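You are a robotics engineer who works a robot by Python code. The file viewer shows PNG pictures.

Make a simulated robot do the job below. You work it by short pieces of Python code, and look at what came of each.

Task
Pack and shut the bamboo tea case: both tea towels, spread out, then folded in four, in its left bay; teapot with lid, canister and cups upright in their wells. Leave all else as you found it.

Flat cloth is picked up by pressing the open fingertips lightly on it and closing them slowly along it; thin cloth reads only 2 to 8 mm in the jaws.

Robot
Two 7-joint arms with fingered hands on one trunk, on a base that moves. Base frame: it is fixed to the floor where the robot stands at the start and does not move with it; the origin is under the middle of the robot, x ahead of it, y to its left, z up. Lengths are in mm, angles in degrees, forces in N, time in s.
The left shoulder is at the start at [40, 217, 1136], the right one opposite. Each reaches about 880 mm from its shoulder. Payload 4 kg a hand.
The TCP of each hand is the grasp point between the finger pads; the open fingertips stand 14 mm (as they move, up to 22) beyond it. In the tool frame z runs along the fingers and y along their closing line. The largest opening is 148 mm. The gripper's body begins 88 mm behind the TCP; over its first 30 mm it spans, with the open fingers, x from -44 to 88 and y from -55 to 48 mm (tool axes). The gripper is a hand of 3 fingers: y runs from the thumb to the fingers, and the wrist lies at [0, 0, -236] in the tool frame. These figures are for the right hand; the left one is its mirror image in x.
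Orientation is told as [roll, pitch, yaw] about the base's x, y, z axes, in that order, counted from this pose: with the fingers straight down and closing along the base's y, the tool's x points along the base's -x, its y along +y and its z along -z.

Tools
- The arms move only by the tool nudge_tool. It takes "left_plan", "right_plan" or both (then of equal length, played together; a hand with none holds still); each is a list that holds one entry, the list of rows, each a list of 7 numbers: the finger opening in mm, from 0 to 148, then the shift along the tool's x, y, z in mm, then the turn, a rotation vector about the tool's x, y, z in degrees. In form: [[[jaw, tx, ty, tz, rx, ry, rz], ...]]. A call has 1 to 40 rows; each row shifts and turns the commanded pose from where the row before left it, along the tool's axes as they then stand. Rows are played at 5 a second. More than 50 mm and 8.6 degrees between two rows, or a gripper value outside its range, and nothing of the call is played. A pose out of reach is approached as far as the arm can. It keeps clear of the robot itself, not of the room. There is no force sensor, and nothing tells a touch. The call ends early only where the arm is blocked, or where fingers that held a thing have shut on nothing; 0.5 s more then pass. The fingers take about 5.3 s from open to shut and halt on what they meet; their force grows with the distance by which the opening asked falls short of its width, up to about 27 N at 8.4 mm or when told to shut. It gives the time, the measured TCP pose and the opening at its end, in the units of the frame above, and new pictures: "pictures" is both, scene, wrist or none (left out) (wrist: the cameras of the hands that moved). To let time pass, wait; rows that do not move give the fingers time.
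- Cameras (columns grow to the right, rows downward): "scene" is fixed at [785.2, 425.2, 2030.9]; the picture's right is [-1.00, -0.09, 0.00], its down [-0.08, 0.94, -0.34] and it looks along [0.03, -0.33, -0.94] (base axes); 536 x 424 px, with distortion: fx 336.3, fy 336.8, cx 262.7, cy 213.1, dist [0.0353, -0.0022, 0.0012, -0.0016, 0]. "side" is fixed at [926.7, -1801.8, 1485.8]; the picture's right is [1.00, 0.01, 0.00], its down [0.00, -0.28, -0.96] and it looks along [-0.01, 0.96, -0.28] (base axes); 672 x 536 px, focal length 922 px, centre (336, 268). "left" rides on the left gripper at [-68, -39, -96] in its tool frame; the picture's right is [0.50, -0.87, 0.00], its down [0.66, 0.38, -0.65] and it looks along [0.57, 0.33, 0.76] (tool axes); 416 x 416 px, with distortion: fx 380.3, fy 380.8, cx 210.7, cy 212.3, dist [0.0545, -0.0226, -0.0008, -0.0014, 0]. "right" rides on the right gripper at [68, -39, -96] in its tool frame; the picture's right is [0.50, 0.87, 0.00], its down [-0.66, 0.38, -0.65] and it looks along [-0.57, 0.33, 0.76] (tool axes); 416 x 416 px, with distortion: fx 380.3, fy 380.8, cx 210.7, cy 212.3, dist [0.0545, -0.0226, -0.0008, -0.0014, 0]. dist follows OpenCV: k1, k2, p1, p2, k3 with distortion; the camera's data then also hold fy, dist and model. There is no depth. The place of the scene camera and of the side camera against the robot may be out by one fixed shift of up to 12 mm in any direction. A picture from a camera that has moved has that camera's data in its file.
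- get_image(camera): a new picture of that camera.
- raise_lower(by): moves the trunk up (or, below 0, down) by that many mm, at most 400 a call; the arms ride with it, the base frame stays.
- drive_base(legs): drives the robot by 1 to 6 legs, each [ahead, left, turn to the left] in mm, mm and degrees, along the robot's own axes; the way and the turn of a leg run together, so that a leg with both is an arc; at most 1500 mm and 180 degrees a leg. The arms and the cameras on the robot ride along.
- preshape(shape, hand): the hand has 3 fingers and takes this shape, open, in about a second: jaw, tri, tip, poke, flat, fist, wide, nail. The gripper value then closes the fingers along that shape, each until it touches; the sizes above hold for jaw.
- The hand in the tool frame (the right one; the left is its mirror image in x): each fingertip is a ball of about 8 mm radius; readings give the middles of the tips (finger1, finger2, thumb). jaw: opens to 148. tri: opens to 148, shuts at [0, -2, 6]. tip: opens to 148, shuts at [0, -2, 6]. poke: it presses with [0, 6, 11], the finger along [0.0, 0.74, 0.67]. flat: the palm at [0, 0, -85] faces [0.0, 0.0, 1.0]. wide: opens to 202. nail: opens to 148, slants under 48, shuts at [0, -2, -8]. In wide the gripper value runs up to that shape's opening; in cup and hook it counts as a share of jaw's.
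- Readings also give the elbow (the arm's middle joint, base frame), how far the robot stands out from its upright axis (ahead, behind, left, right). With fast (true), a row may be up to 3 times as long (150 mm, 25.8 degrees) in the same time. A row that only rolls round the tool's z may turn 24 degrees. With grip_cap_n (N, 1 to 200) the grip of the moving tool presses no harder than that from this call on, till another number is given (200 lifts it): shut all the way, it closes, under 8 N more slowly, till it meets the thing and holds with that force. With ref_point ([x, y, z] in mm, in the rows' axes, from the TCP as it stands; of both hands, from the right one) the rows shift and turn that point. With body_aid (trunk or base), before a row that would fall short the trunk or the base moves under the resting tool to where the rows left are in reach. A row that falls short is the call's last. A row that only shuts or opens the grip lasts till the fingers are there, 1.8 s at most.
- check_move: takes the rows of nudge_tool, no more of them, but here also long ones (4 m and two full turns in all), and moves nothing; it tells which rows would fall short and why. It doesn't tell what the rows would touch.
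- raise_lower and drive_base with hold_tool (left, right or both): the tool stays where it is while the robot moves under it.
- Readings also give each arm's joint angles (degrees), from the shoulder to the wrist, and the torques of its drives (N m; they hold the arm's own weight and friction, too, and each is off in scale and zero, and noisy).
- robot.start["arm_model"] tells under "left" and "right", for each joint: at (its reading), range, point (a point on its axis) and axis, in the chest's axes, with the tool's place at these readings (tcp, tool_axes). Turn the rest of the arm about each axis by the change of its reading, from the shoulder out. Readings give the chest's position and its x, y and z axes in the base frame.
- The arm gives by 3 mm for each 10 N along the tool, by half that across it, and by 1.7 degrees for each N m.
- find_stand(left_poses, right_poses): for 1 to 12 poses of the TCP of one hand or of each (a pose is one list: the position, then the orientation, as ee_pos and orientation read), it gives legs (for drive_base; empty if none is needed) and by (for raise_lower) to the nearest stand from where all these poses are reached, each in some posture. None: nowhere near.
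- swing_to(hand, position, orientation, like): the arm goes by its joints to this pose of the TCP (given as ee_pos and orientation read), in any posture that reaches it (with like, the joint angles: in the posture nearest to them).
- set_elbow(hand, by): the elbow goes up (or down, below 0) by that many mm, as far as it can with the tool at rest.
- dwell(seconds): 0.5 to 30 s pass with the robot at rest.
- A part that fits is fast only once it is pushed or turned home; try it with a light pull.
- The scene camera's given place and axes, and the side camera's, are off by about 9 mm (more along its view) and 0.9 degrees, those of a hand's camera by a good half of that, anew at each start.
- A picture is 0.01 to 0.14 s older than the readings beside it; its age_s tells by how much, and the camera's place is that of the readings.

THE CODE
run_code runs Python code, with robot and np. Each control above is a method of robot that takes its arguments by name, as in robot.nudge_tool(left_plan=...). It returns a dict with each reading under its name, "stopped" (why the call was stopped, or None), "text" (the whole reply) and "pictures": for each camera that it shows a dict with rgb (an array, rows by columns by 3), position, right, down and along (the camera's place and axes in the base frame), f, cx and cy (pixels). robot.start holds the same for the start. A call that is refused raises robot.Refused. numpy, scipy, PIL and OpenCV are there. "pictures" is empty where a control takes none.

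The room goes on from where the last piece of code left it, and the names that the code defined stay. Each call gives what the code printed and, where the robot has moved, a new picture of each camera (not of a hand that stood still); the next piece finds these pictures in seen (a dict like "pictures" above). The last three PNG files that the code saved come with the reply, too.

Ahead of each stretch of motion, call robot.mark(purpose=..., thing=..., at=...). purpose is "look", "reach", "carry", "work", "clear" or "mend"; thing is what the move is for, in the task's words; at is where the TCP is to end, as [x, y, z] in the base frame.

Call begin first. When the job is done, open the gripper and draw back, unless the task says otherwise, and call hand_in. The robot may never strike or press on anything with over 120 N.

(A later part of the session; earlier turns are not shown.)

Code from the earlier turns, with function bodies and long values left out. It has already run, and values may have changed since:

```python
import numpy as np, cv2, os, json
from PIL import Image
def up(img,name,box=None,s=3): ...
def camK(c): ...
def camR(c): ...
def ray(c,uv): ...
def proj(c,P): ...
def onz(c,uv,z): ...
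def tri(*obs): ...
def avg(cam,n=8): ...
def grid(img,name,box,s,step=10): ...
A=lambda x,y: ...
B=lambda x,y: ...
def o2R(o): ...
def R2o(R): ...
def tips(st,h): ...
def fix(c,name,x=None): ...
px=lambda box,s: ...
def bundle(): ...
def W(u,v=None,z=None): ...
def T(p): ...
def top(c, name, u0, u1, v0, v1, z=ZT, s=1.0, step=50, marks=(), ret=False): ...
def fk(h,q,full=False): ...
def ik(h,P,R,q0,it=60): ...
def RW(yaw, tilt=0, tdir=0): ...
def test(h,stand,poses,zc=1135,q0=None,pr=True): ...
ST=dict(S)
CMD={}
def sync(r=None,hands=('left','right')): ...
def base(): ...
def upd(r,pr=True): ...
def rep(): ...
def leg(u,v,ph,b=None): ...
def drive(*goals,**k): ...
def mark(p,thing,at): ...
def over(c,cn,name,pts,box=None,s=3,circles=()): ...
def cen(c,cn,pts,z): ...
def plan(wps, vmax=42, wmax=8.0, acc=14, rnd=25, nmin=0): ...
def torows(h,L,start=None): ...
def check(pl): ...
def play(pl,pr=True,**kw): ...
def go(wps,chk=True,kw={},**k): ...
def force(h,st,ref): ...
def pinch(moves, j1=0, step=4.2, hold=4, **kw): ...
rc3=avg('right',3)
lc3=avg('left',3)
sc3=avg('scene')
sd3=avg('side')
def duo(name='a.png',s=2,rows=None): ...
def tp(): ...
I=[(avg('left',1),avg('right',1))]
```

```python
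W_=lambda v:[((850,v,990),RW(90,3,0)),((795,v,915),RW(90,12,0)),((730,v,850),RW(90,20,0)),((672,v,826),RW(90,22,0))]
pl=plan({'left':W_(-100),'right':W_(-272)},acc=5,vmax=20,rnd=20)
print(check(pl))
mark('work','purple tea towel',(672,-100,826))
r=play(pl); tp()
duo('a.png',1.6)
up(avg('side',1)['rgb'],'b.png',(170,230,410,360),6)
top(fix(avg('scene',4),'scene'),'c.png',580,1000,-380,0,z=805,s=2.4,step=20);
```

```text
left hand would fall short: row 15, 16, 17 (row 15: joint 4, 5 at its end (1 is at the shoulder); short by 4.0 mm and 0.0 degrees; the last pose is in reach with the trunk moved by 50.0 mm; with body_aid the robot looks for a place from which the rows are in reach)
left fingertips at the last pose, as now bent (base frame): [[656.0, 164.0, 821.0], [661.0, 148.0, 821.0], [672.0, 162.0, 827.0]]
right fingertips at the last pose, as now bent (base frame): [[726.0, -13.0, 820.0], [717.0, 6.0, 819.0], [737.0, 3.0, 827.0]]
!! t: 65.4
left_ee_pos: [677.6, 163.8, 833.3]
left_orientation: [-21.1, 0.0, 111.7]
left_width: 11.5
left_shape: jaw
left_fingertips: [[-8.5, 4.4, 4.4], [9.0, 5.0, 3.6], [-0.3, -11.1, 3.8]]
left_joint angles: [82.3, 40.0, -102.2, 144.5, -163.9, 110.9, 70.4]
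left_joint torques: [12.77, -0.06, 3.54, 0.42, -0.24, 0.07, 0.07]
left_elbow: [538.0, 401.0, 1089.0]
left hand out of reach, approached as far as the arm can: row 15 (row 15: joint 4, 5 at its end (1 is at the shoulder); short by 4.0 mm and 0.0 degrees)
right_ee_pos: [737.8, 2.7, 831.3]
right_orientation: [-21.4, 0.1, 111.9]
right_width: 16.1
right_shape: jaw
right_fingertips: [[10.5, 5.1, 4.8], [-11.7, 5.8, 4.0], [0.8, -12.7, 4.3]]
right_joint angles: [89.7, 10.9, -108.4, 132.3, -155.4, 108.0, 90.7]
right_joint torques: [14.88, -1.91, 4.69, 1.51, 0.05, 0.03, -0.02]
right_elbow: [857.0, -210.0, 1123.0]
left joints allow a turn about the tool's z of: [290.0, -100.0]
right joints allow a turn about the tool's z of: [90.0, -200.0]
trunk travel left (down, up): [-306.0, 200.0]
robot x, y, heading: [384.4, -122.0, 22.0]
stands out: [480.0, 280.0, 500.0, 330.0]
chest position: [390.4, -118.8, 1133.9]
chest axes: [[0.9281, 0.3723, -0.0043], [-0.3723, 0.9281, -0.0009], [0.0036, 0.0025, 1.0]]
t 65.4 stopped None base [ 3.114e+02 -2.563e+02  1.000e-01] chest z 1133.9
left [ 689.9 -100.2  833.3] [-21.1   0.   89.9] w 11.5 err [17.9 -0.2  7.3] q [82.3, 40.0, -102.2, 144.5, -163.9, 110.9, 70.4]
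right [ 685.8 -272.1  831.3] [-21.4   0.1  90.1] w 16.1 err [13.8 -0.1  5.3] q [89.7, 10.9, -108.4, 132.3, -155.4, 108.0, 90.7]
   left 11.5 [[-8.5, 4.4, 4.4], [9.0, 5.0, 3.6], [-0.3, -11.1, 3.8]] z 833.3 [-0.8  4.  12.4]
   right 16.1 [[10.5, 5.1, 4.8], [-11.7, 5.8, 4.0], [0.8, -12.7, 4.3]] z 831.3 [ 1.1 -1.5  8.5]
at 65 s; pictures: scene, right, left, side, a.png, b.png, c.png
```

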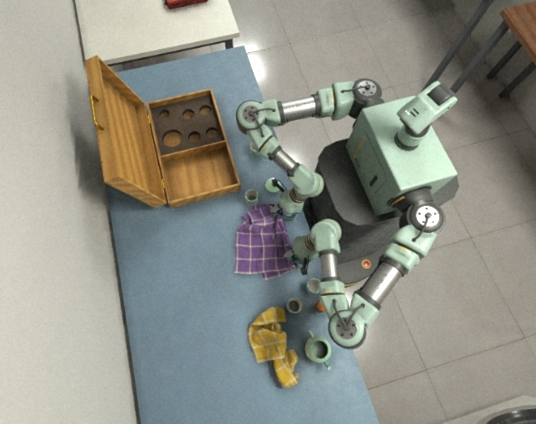

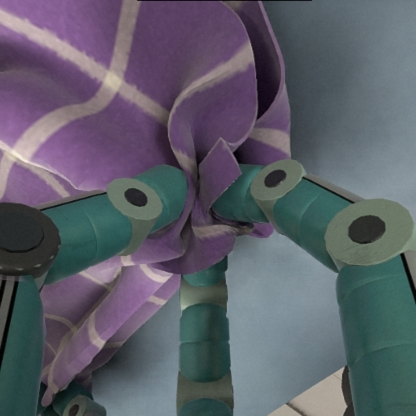

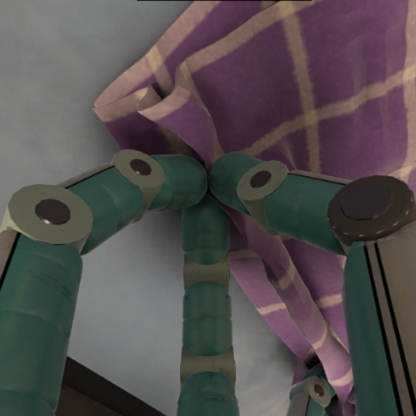

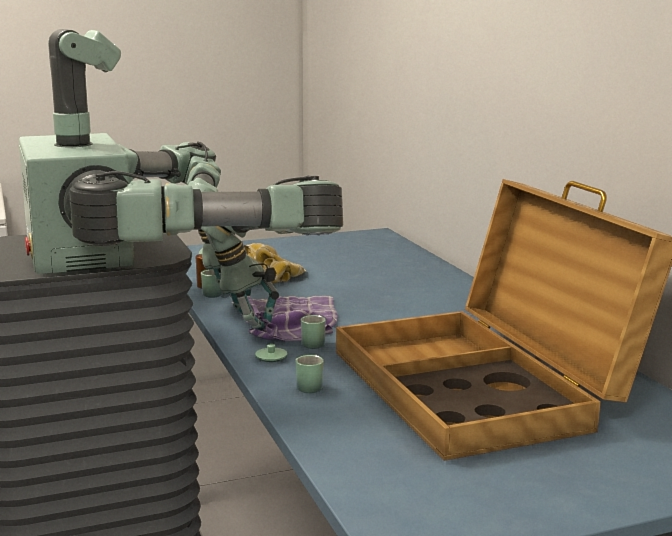

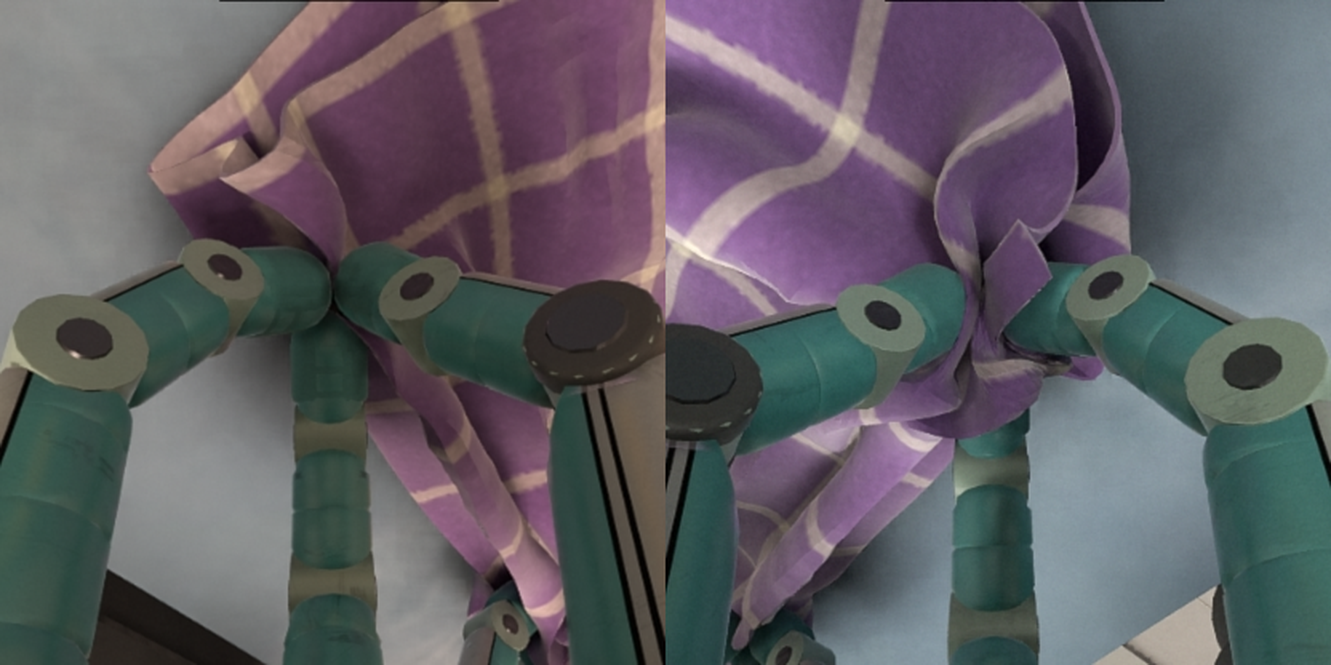

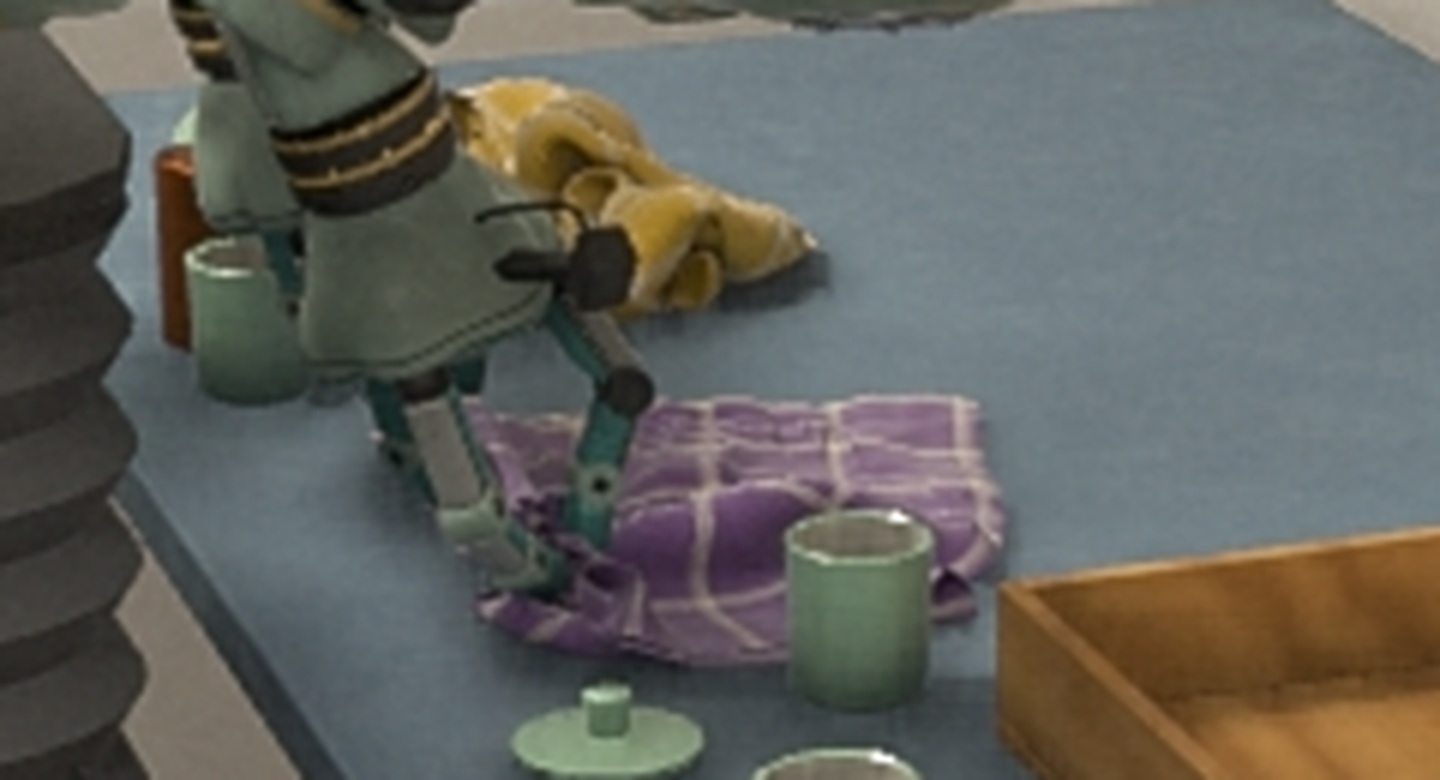

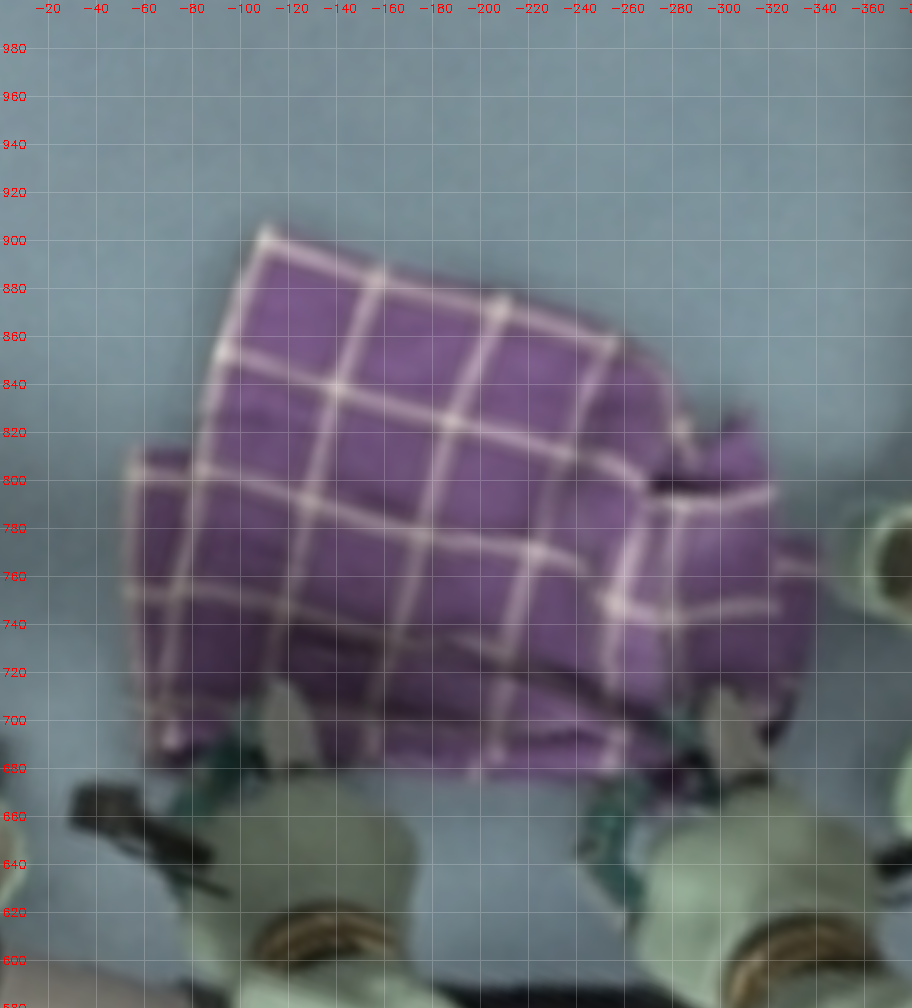

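```python
sync()
def run(pl,**kw):
    t=check(pl)
    if not t.startswith('every row is in reach'):
        print('NOT PLAYED:',t); raise RuntimeError('short')
    return play(pl,**kw)
mark('clear','purple tea towel',(720,-100,880))
pl1=plan({'left':[((690,-100,836),RW(90,17,0),22),((690,-100,846),RW(90,15,0),44),((740,-104,890),RW(95,8,0),56),((850,-122,885),RW(112),56),((872,-126,860),RW(116),56)],
          'right':[((686,-272,834),RW(90,17,0),22),((686,-272,846),RW(90,15,0),44),((720,-280,895),RW(85,8,0),56),((790,-296,890),RW(65),56),((803,-299,865),RW(60),56)]},vmax=30,rnd=12)
print(check(pl1))
```

```text
every row is in reach
left fingertips at the last pose, as now bent (base frame): [[848.0, 211.0, 857.0], [860.0, 198.0, 857.0], [864.0, 216.0, 857.0]]
right fingertips at the last pose, as now bent (base frame): [[850.0, 12.0, 861.0], [852.0, 33.0, 861.0], [869.0, 19.0, 861.0]]
at 65 s; pictures: scene, side
```

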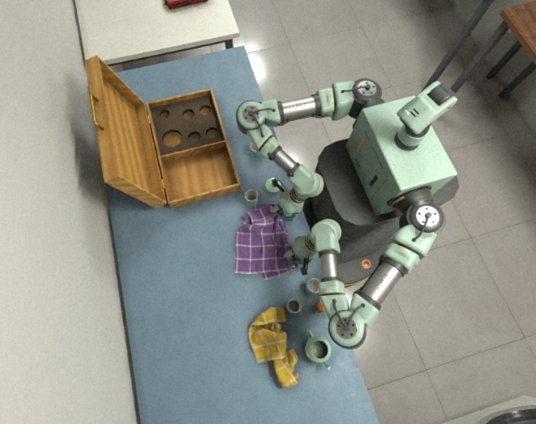

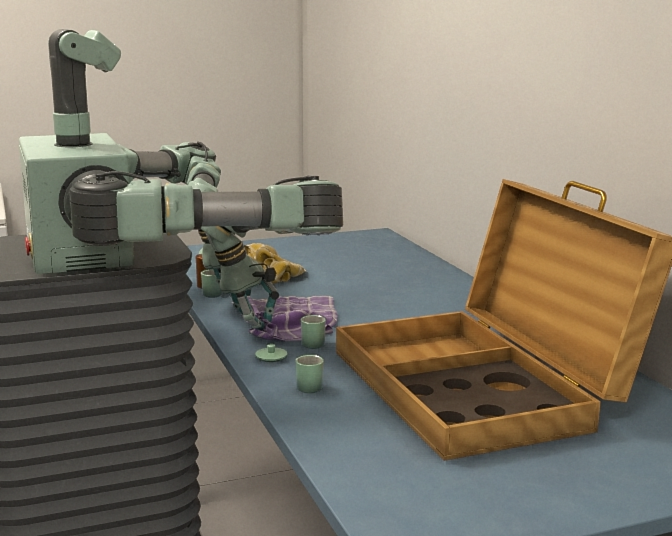

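```python
pl1=plan({'left':[((690,-100,836),RW(90,17,0),22),((690,-100,846),RW(90,15,0),44),((740,-104,890),RW(95,8,0),56),((850,-122,885),RW(112),56),((872,-126,860),RW(116),56)],
          'right':[((686,-272,834),RW(90,17,0),22),((686,-272,846),RW(90,15,0),44),((720,-280,900),RW(80,8,0),56),((790,-292,895),RW(58),56),((806,-296,872),RW(50),56)]},vmax=30,rnd=12)
r=run(pl1); tp()
def look(u0,u1,v0,v1,z=805,s=2.4,hs=2):
    global sc3,lc3,rc3,sd3
    sc3=avg('scene',5); lc3=avg('left',2); rc3=avg('right',2); sd3=avg('side',3)
    up(np.hstack([lc3['rgb'],rc3['rgb']]),'a.png',None,hs)
    mk=[(p[0],p[1],8) for h in('left','right') for p in T(tips(ST,h))]
    A_=[top(fix(c,n),None,u0,u1,v0,v1,z=z,s=s,step=20,marks=mk) for c,n in((sc3,'scene'),(lc3,'left'),(rc3,'right'))]
    Image.fromarray(A_[0]).save('b.png'); Image.fromarray(np.hstack(A_[1:])).save('c.png')
look(620,940,-380,-30)
```

```text
t 69.1 stopped None base [ 3.114e+02 -2.563e+02  1.000e-01] chest z 1134.0
left [ 871.9 -126.1  860.8] [1.000e-01 0.000e+00 1.165e+02] w 54.6 err [-0.1 -0.1  0.8] q [85.6, 26.0, -89.1, 83.8, -128.1, 107.3, 50.1]
right [ 805.8 -297.1  872. ] [ 0.   0.  49.9] w 54.6 err [-0.2 -1.1  0. ] q [88.0, 18.6, -91.4, 95.6, -126.4, 106.8, 83.2]
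   left 54.6 [[-31.0, 17.9, 5.9], [30.8, 18.1, 6.3], [-0.3, -36.0, 6.0]] z 860.8 [-2.2  2.1 -0.8]
   right 54.6 [[30.6, 18.7, 6.0], [-31.1, 17.7, 6.1], [0.1, -36.6, 6.2]] z 872.0 [-0.4 -0.4  2.8]
at 69 s; pictures: scene, right, left, side, a.png, b.png, c.png
```

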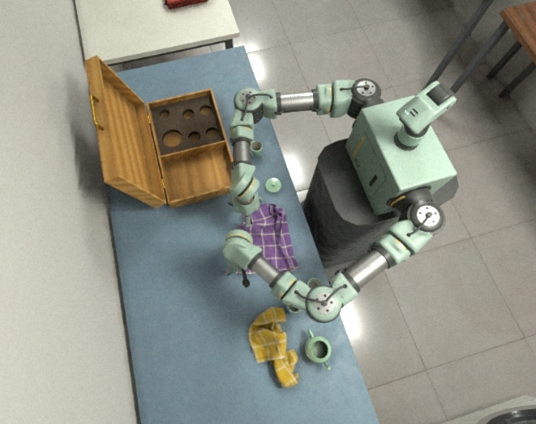

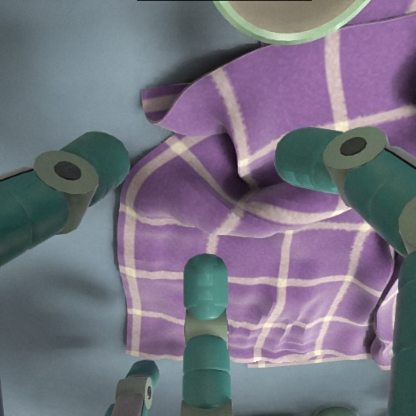

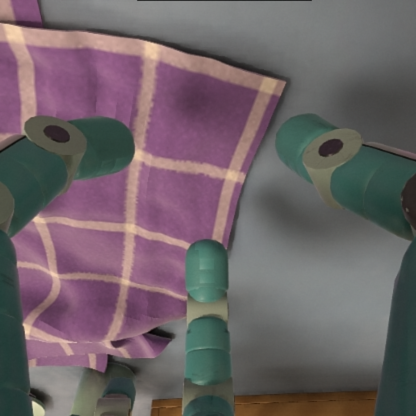

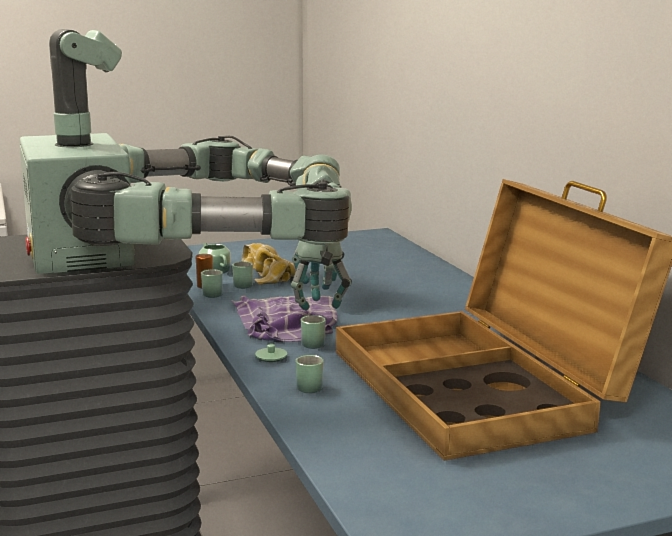

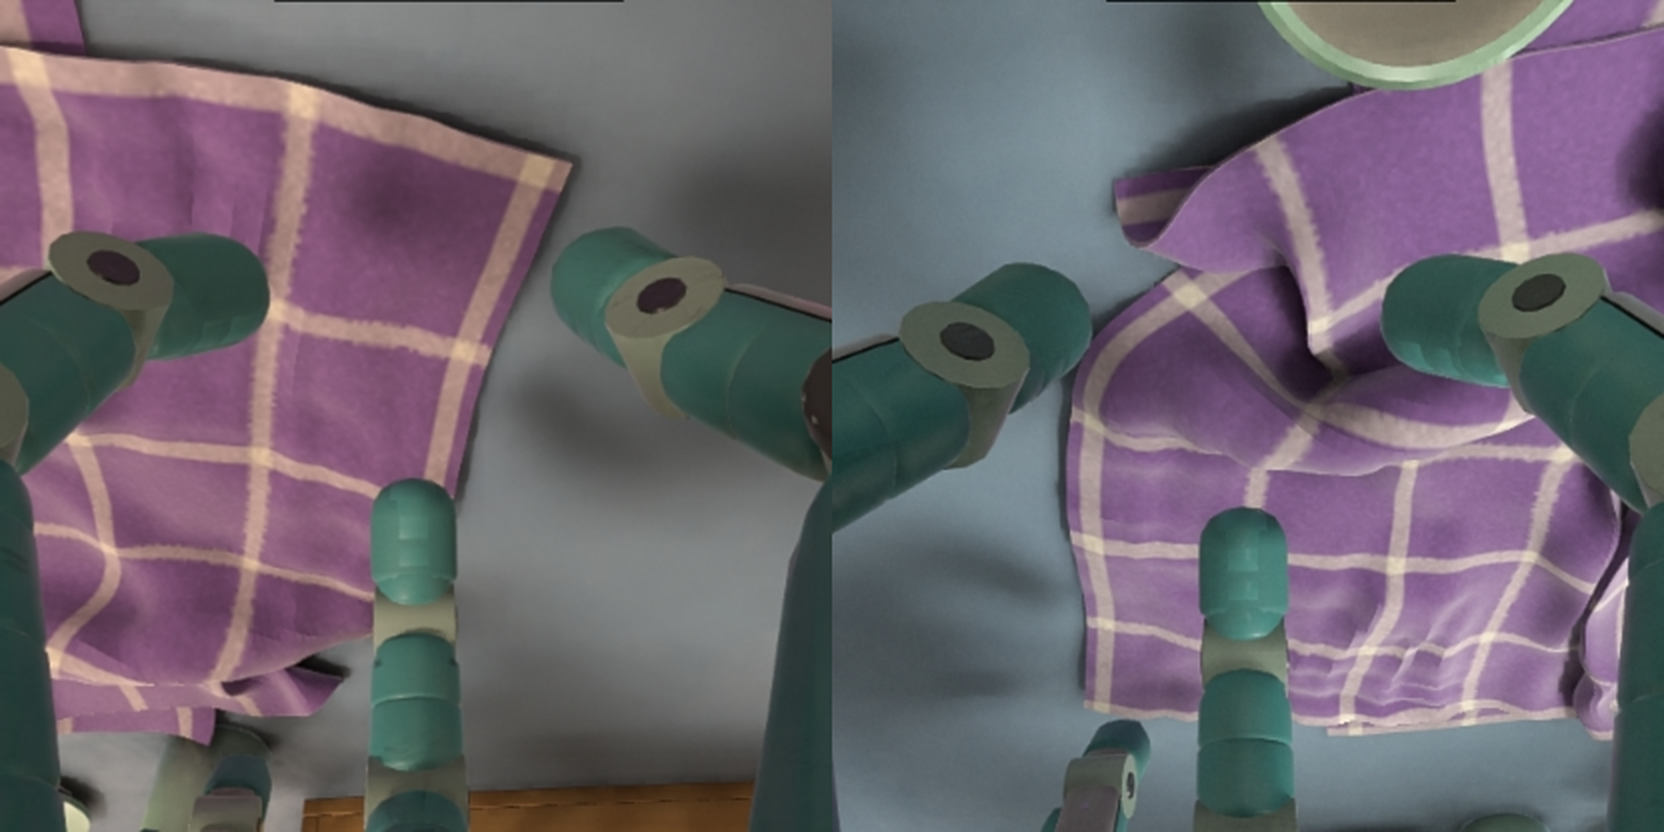

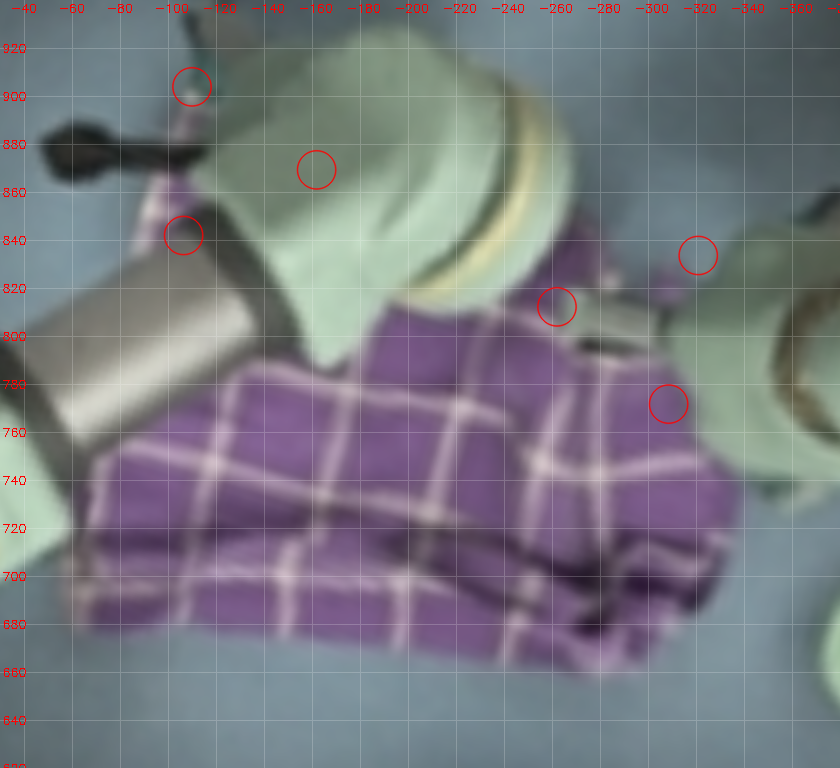

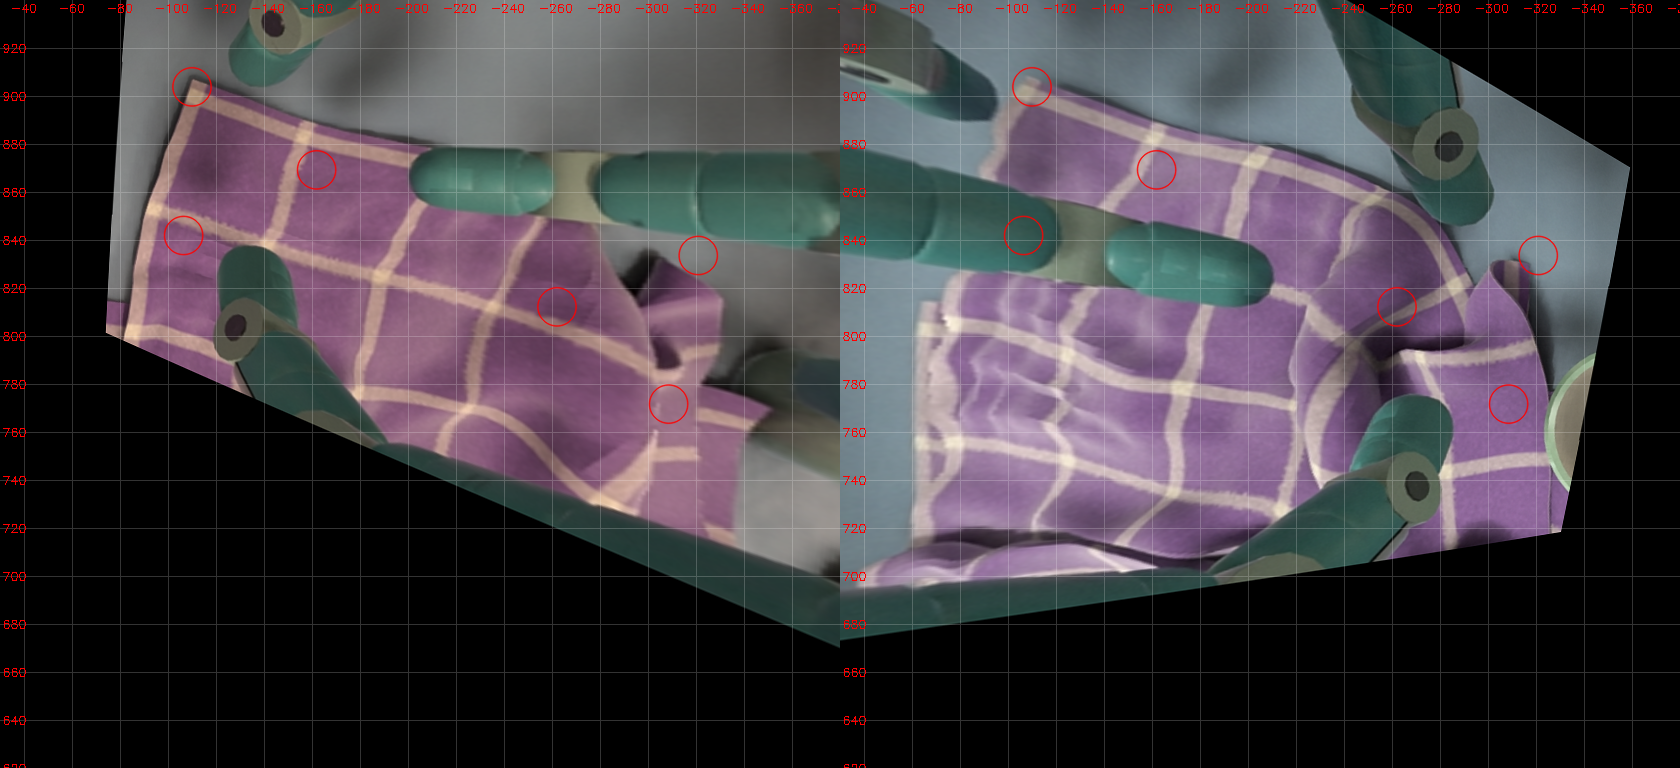

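```python
mark('mend','purple tea towel',(868,-128,814))
r=run(plan({'left':[((868,-128,835),RW(116),55),((868,-128,812.3),RW(116),55)],'right':[((815,-303,845),RW(38),38),((815,-303,813),RW(38),38)]},vmax=16,acc=5,rnd=4),pr=False); tp()
I=[(avg('left',1),avg('right',1))]
r=pinch({'left':(0,0,-1.8),'right':(0,0,-1.8)},j1=20,step=3.5,hold=0,pr=False); tp()
I.append((avg('left',1),avg('right',1))); duo('a.png',1.6,I)
```

```text
left 54.2 [[-31.2, 16.3, 6.1], [30.8, 18.1, 6.3], [0.5, -35.5, 6.3]] z 815.6 [-2.1  1.1  4.5]
   right 37.8 [[22.6, 11.7, 5.5], [-23.1, 13.0, 4.7], [0.0, -27.3, 6.1]] z 816.2 [-0.7 -2.2  7.6]
   left 24.8 [[-12.2, 6.3, 2.9], [13.1, 7.3, 2.8], [-0.7, -13.5, 3.1]] z 812.7 [-0.6  1.4  3.3]
   right 21.3 [[10.8, 6.8, 2.9], [-11.1, 6.8, 2.8], [0.1, -13.4, 3.8]] z 813.8 [ 0.2 -0.4  5.6]
at 74 s; pictures: scene, right, left, side, a.png
```

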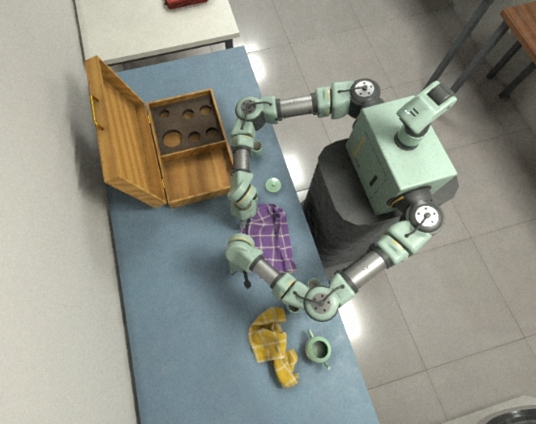

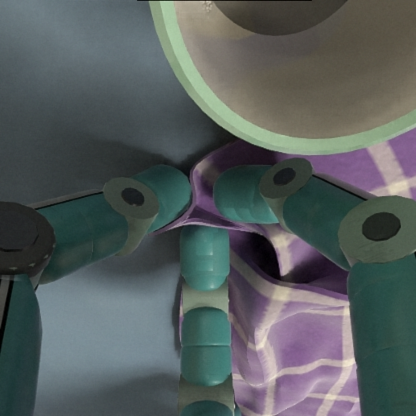

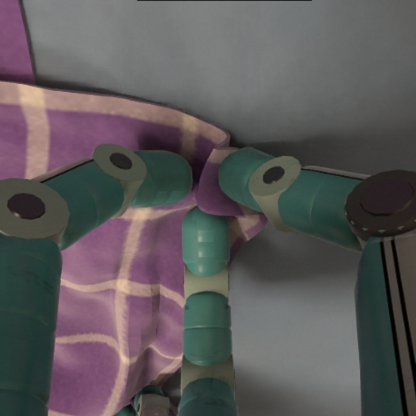

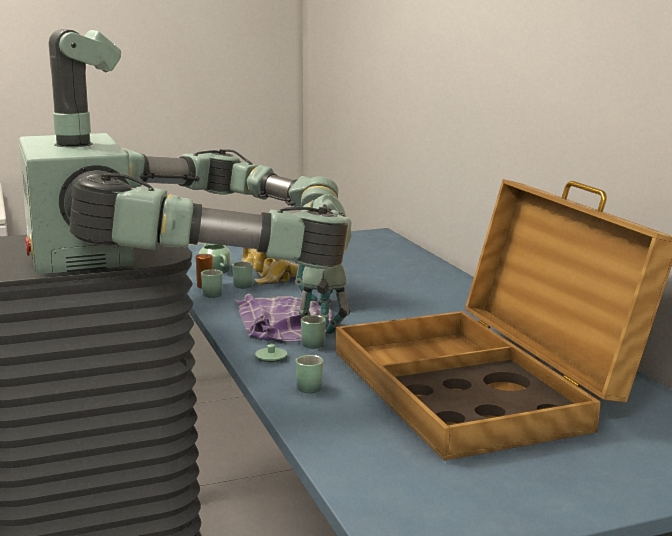

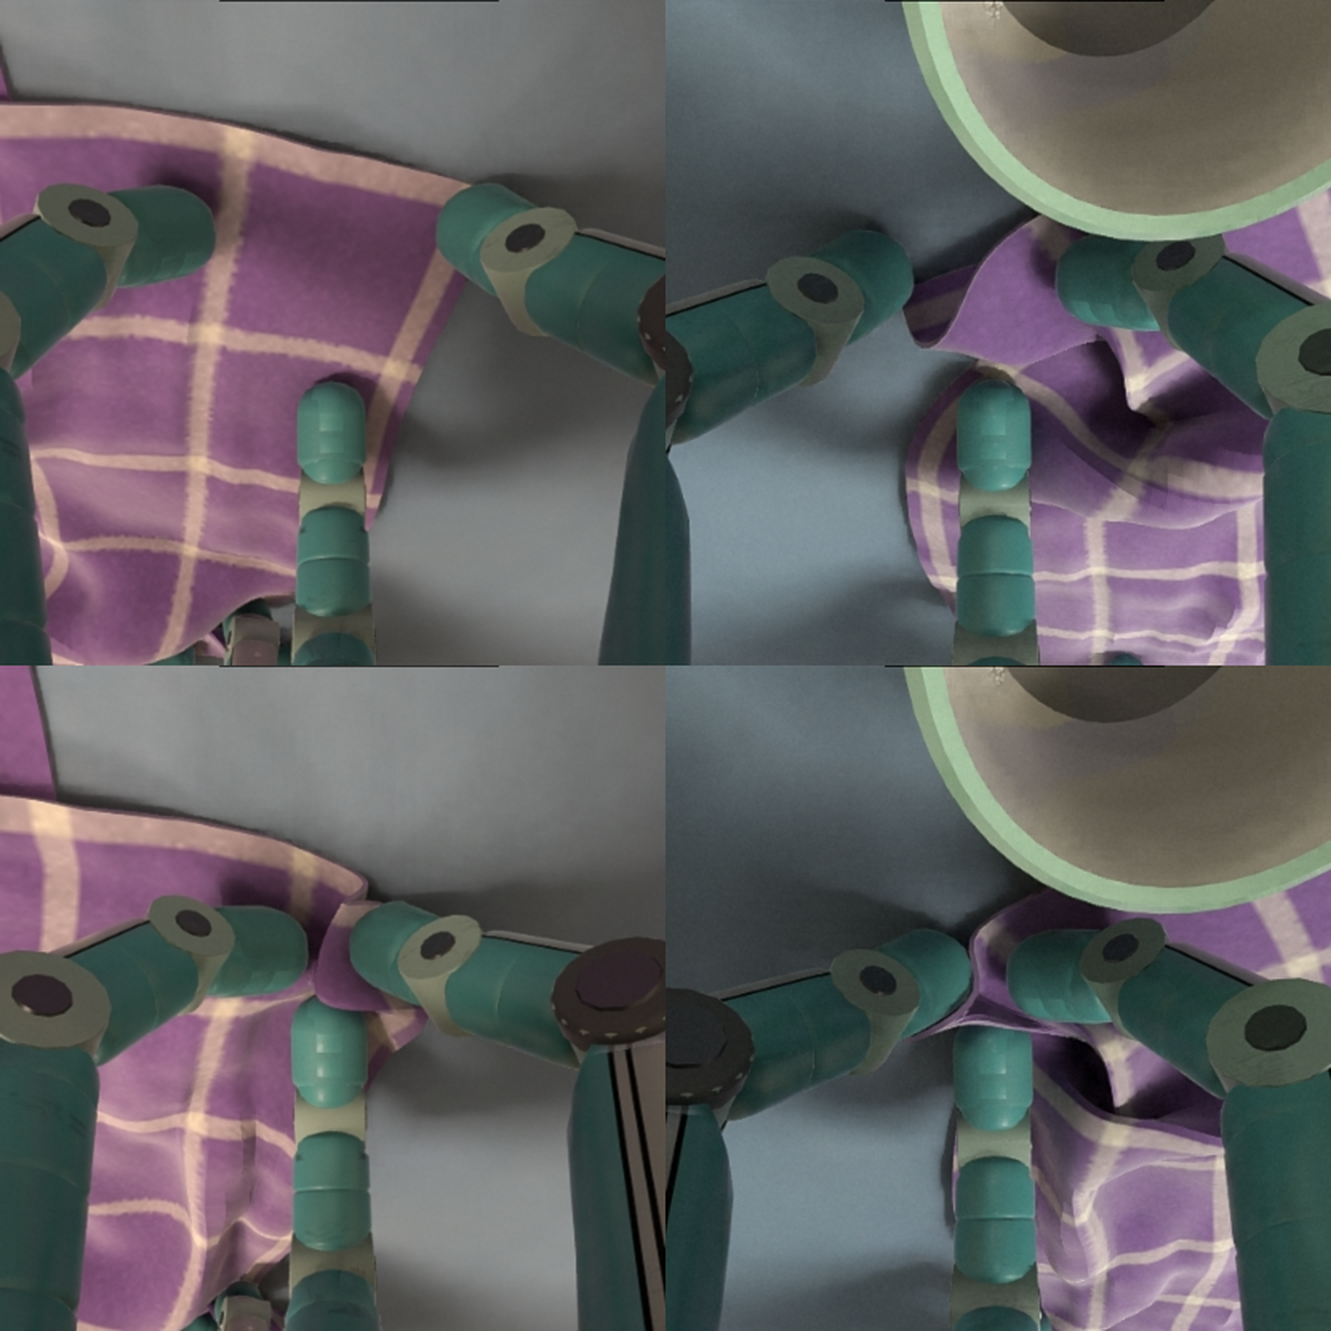

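```python
def shut(hands,dz=-1.0,n=4):
    j0=max(CMD[h][2] for h in hands); js=list(np.arange(j0-6,0,-6))+[0]*(n+1)
    return play({h:[(CMD[h][0]+[0,0,dz],CMD[h][1],min(float(j),CMD[h][2])) for j in js] for h in hands},pr=False)
r=shut(['left','right']); tp()
r=run(plan({'left':[((866,-127,835),),((850,-120,880),)],'right':[((815,-303,835),),((812,-303,880),)]},acc=4,vmax=14,rnd=8)); tp()
duo('a.png',1.6)
```

```text
left 17.1 [[-10.6, 5.5, 2.7], [10.9, 6.4, 4.0], [-0.1, -12.2, 4.4]] z 813.3 [-1.4  1.4  5.6]
   right 20.6 [[11.0, 6.5, 1.9], [-11.1, 6.8, 2.8], [0.1, -13.4, 3.8]] z 813.7 [-0.1 -0.6  8.3]
t 77.8 stopped None base [ 3.114e+02 -2.563e+02  1.000e-01] chest z 1133.9
left [ 850.6 -120.   880.8] [1.000e-01 0.000e+00 1.165e+02] w 15.7 err [0.6 0.  0.8] q [87.6, 28.9, -88.9, 90.7, -127.4, 109.3, 53.0]
right [ 811.9 -303.8  880.1] [-0.3  0.  38.1] w 9.8 err [-0.1 -0.8  0.1] q [88.1, 19.2, -90.1, 95.0, -127.3, 108.8, 92.6]
   left 15.7 [[-9.0, 5.1, 3.2], [9.5, 5.9, 2.7], [-0.1, -12.2, 4.4]] z 880.8 [-3.   3.4  1.1]
   right 9.8 [[8.0, 5.0, 3.2], [-7.5, 5.6, 4.4], [-0.4, -9.1, 5.1]] z 880.1 [0.5 0.  0.4]
at 78 s; pictures: scene, right, left, side, a.png
```

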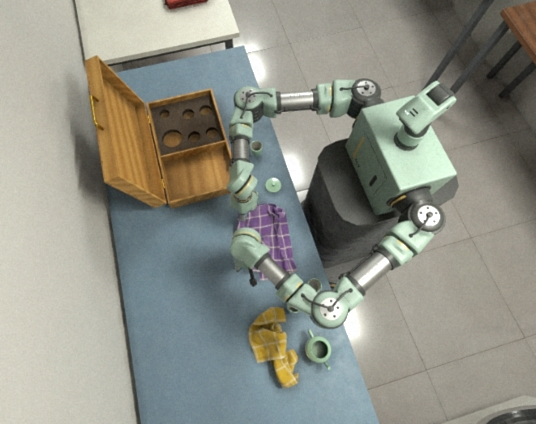

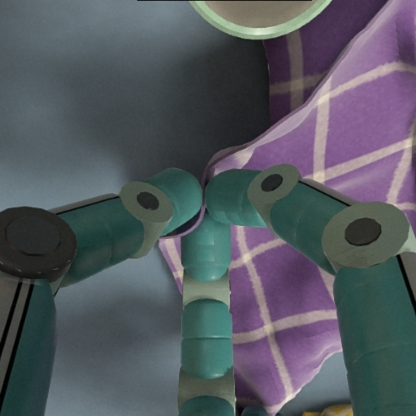

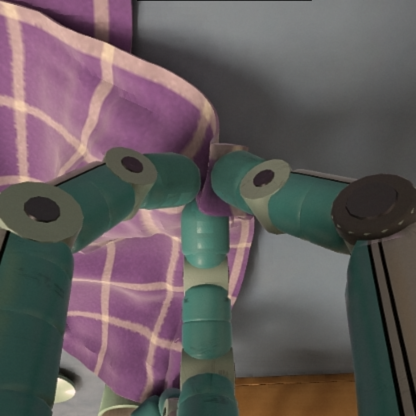

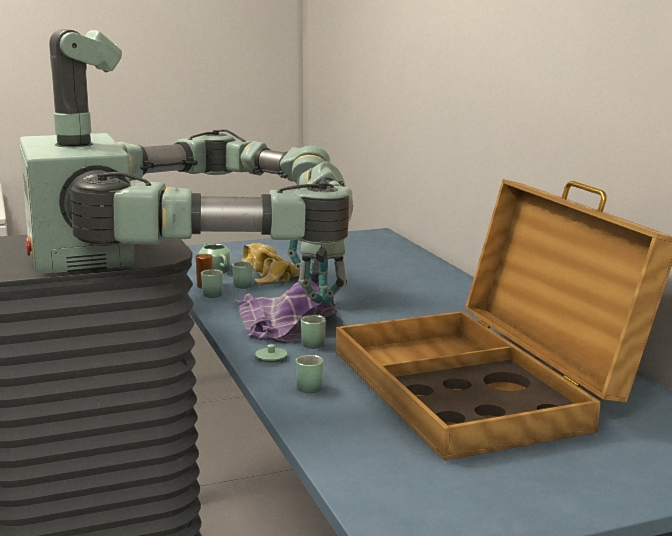

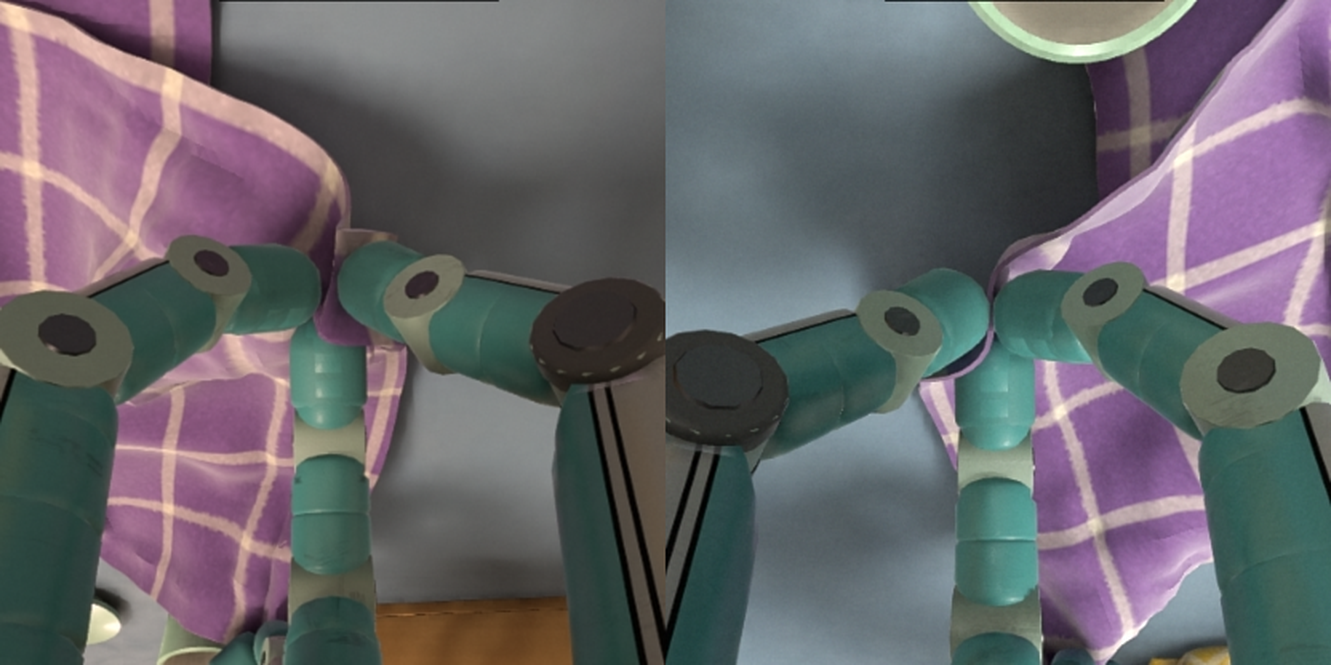

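```python
mark('work','purple tea towel',(870,-53,1205))
pl=plan({'left':[((810,-80,960),RW(124)),((800,-58,1060),RW(130,8,0)),((870,-53,1205),RW(130,25,0))],'right':[((795,-300,960),RW(42)),((800,-298,1060),RW(45,8,0)),((870,-297,1205),RW(45,25,0))]},acc=5,vmax=26,rnd=30)
r=run(pl); tp()
duo('a.png',1.6)
up(avg('side',1)['rgb'],'b.png',(200,60,440,360),3.5)
```

```text
t 82.1 stopped None base [ 3.114e+02 -2.563e+02  1.000e-01] chest z 1133.9
left [ 869.5  -52.1 1205.6] [-19.7  15.9 127.2] w 15.7 err [-0.5  0.9  0.6] q [121.6, 36.4, -84.5, 90.1, -127.5, 123.1, 51.8]
right [ 869.7 -297.8 1205.6] [-18.2 -17.3  47.7] w 9.1 err [-0.3 -0.8  0.6] q [123.5, 15.2, -87.5, 81.1, -122.5, 117.9, 71.8]
   left 15.7 [[-9.7, 5.3, 2.7], [9.5, 5.9, 2.7], [-0.1, -12.2, 4.4]] z 1205.6 [-12.6   6.9   3.5]
   right 9.1 [[6.1, 4.6, 3.4], [-7.5, 5.6, 4.4], [-0.4, -9.1, 5.1]] z 1205.6 [-8.  -0.2  3. ]
at 83 s; pictures: scene, right, left, side, a.png, b.png
```

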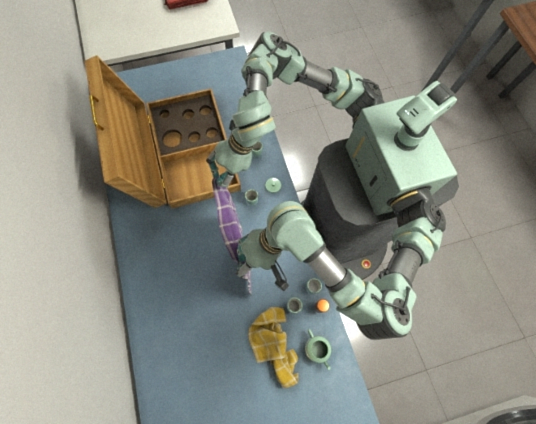

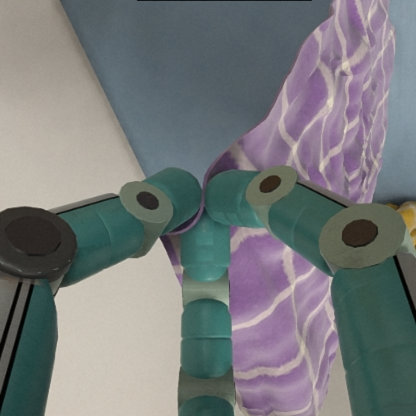

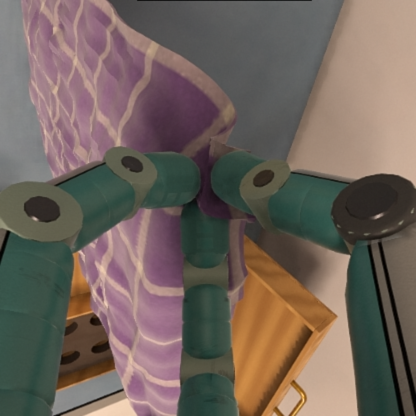

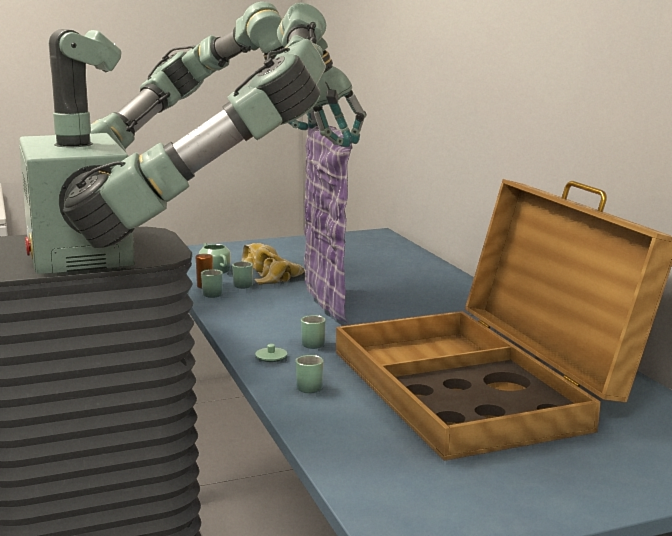

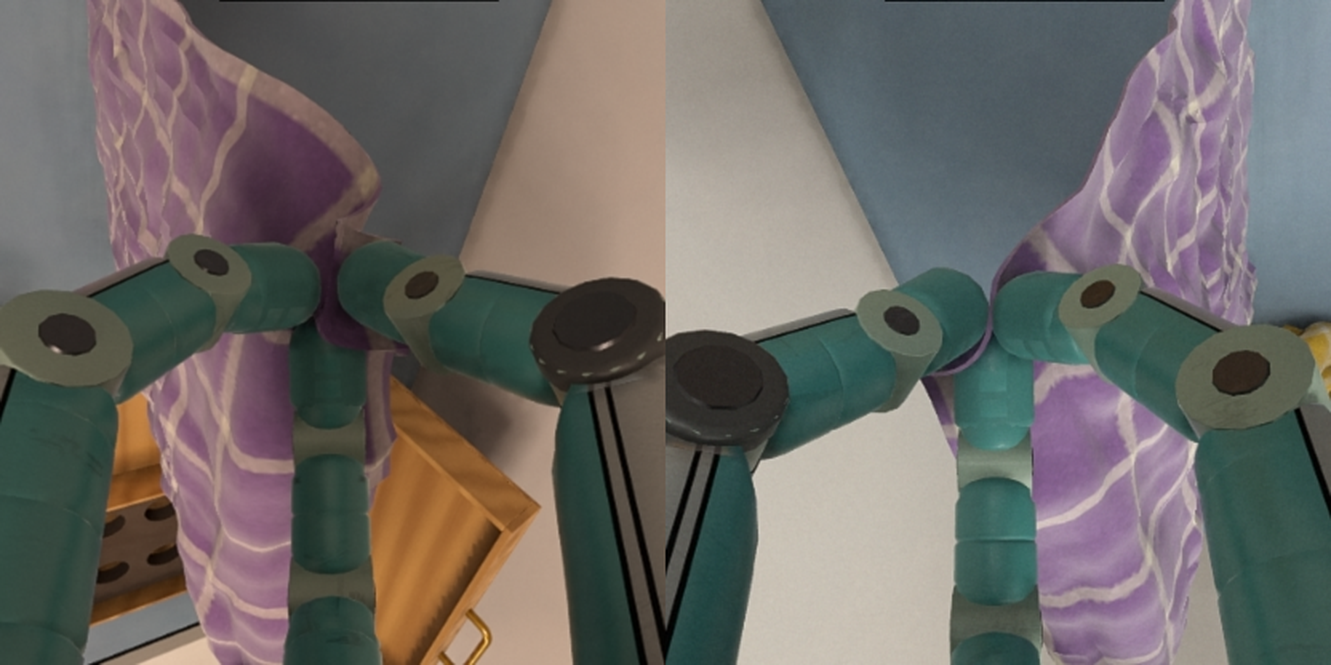

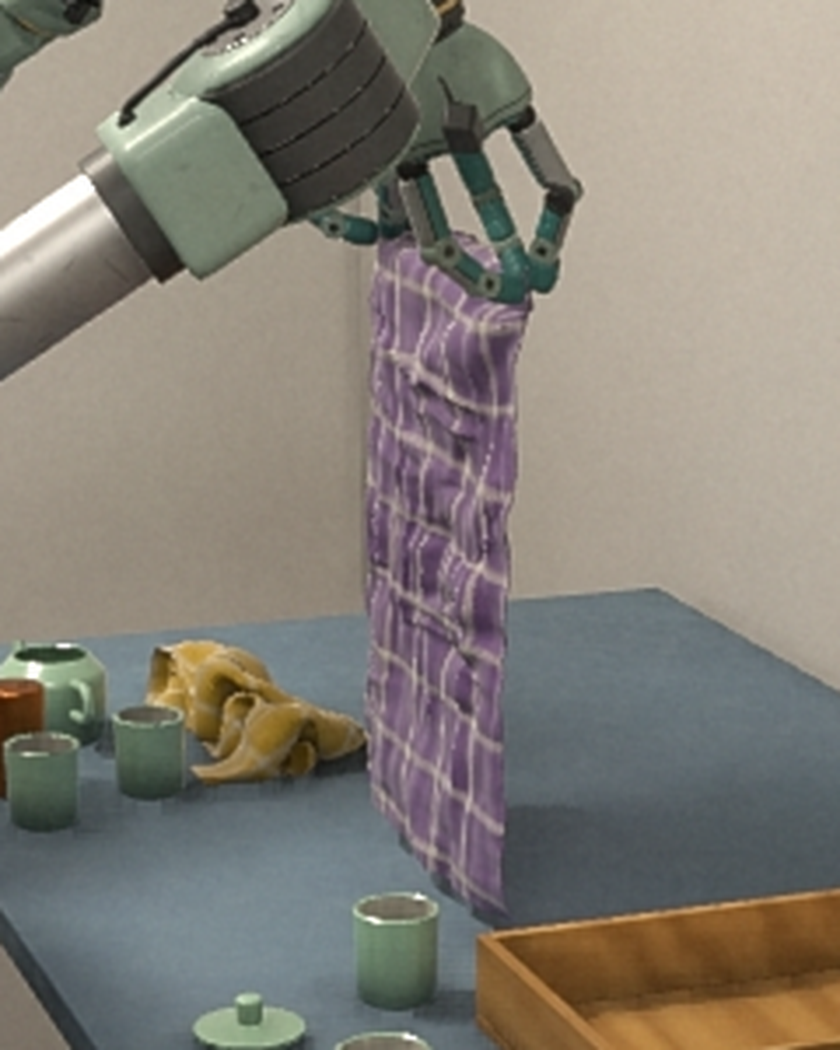

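```python
pl=plan({'left':[((655,-53,992),RW(130))],'right':[((655,-297,992),RW(45))]},acc=5,vmax=22)
r=run(pl); tp()
look(600,920,-360,0,z=803)
up(sd3['rgb'],'a.png',(170,160,410,360),4.5)
```

```text
t 88.8 stopped None base [ 3.114e+02 -2.563e+02  1.000e-01] chest z 1134.4
left [654.9 -52.6 992.3] [ -0.2   0.3 130.2] w 15.7 err [-0.1  0.4  0.3] q [96.1, 49.1, -75.2, 135.4, -117.7, 125.2, 84.4]
right [ 654.4 -297.5  992.5] [-0.2 -0.1 44.9] w 9.1 err [-0.6 -0.5  0.5] q [97.2, 19.7, -77.8, 125.6, -117.9, 121.1, 111.1]
   left 15.7 [[-9.6, 4.8, 3.8], [9.5, 5.9, 2.7], [0.1, -10.6, 4.2]] z 992.3 [-4.8  5.6 16.5]
   right 9.1 [[8.1, 4.4, 4.2], [-7.5, 5.6, 4.4], [-0.4, -9.1, 5.1]] z 992.5 [-1.7 -2.8 10.4]
at 89 s; pictures: scene, right, left, side, b.png, c.png, a.png
```

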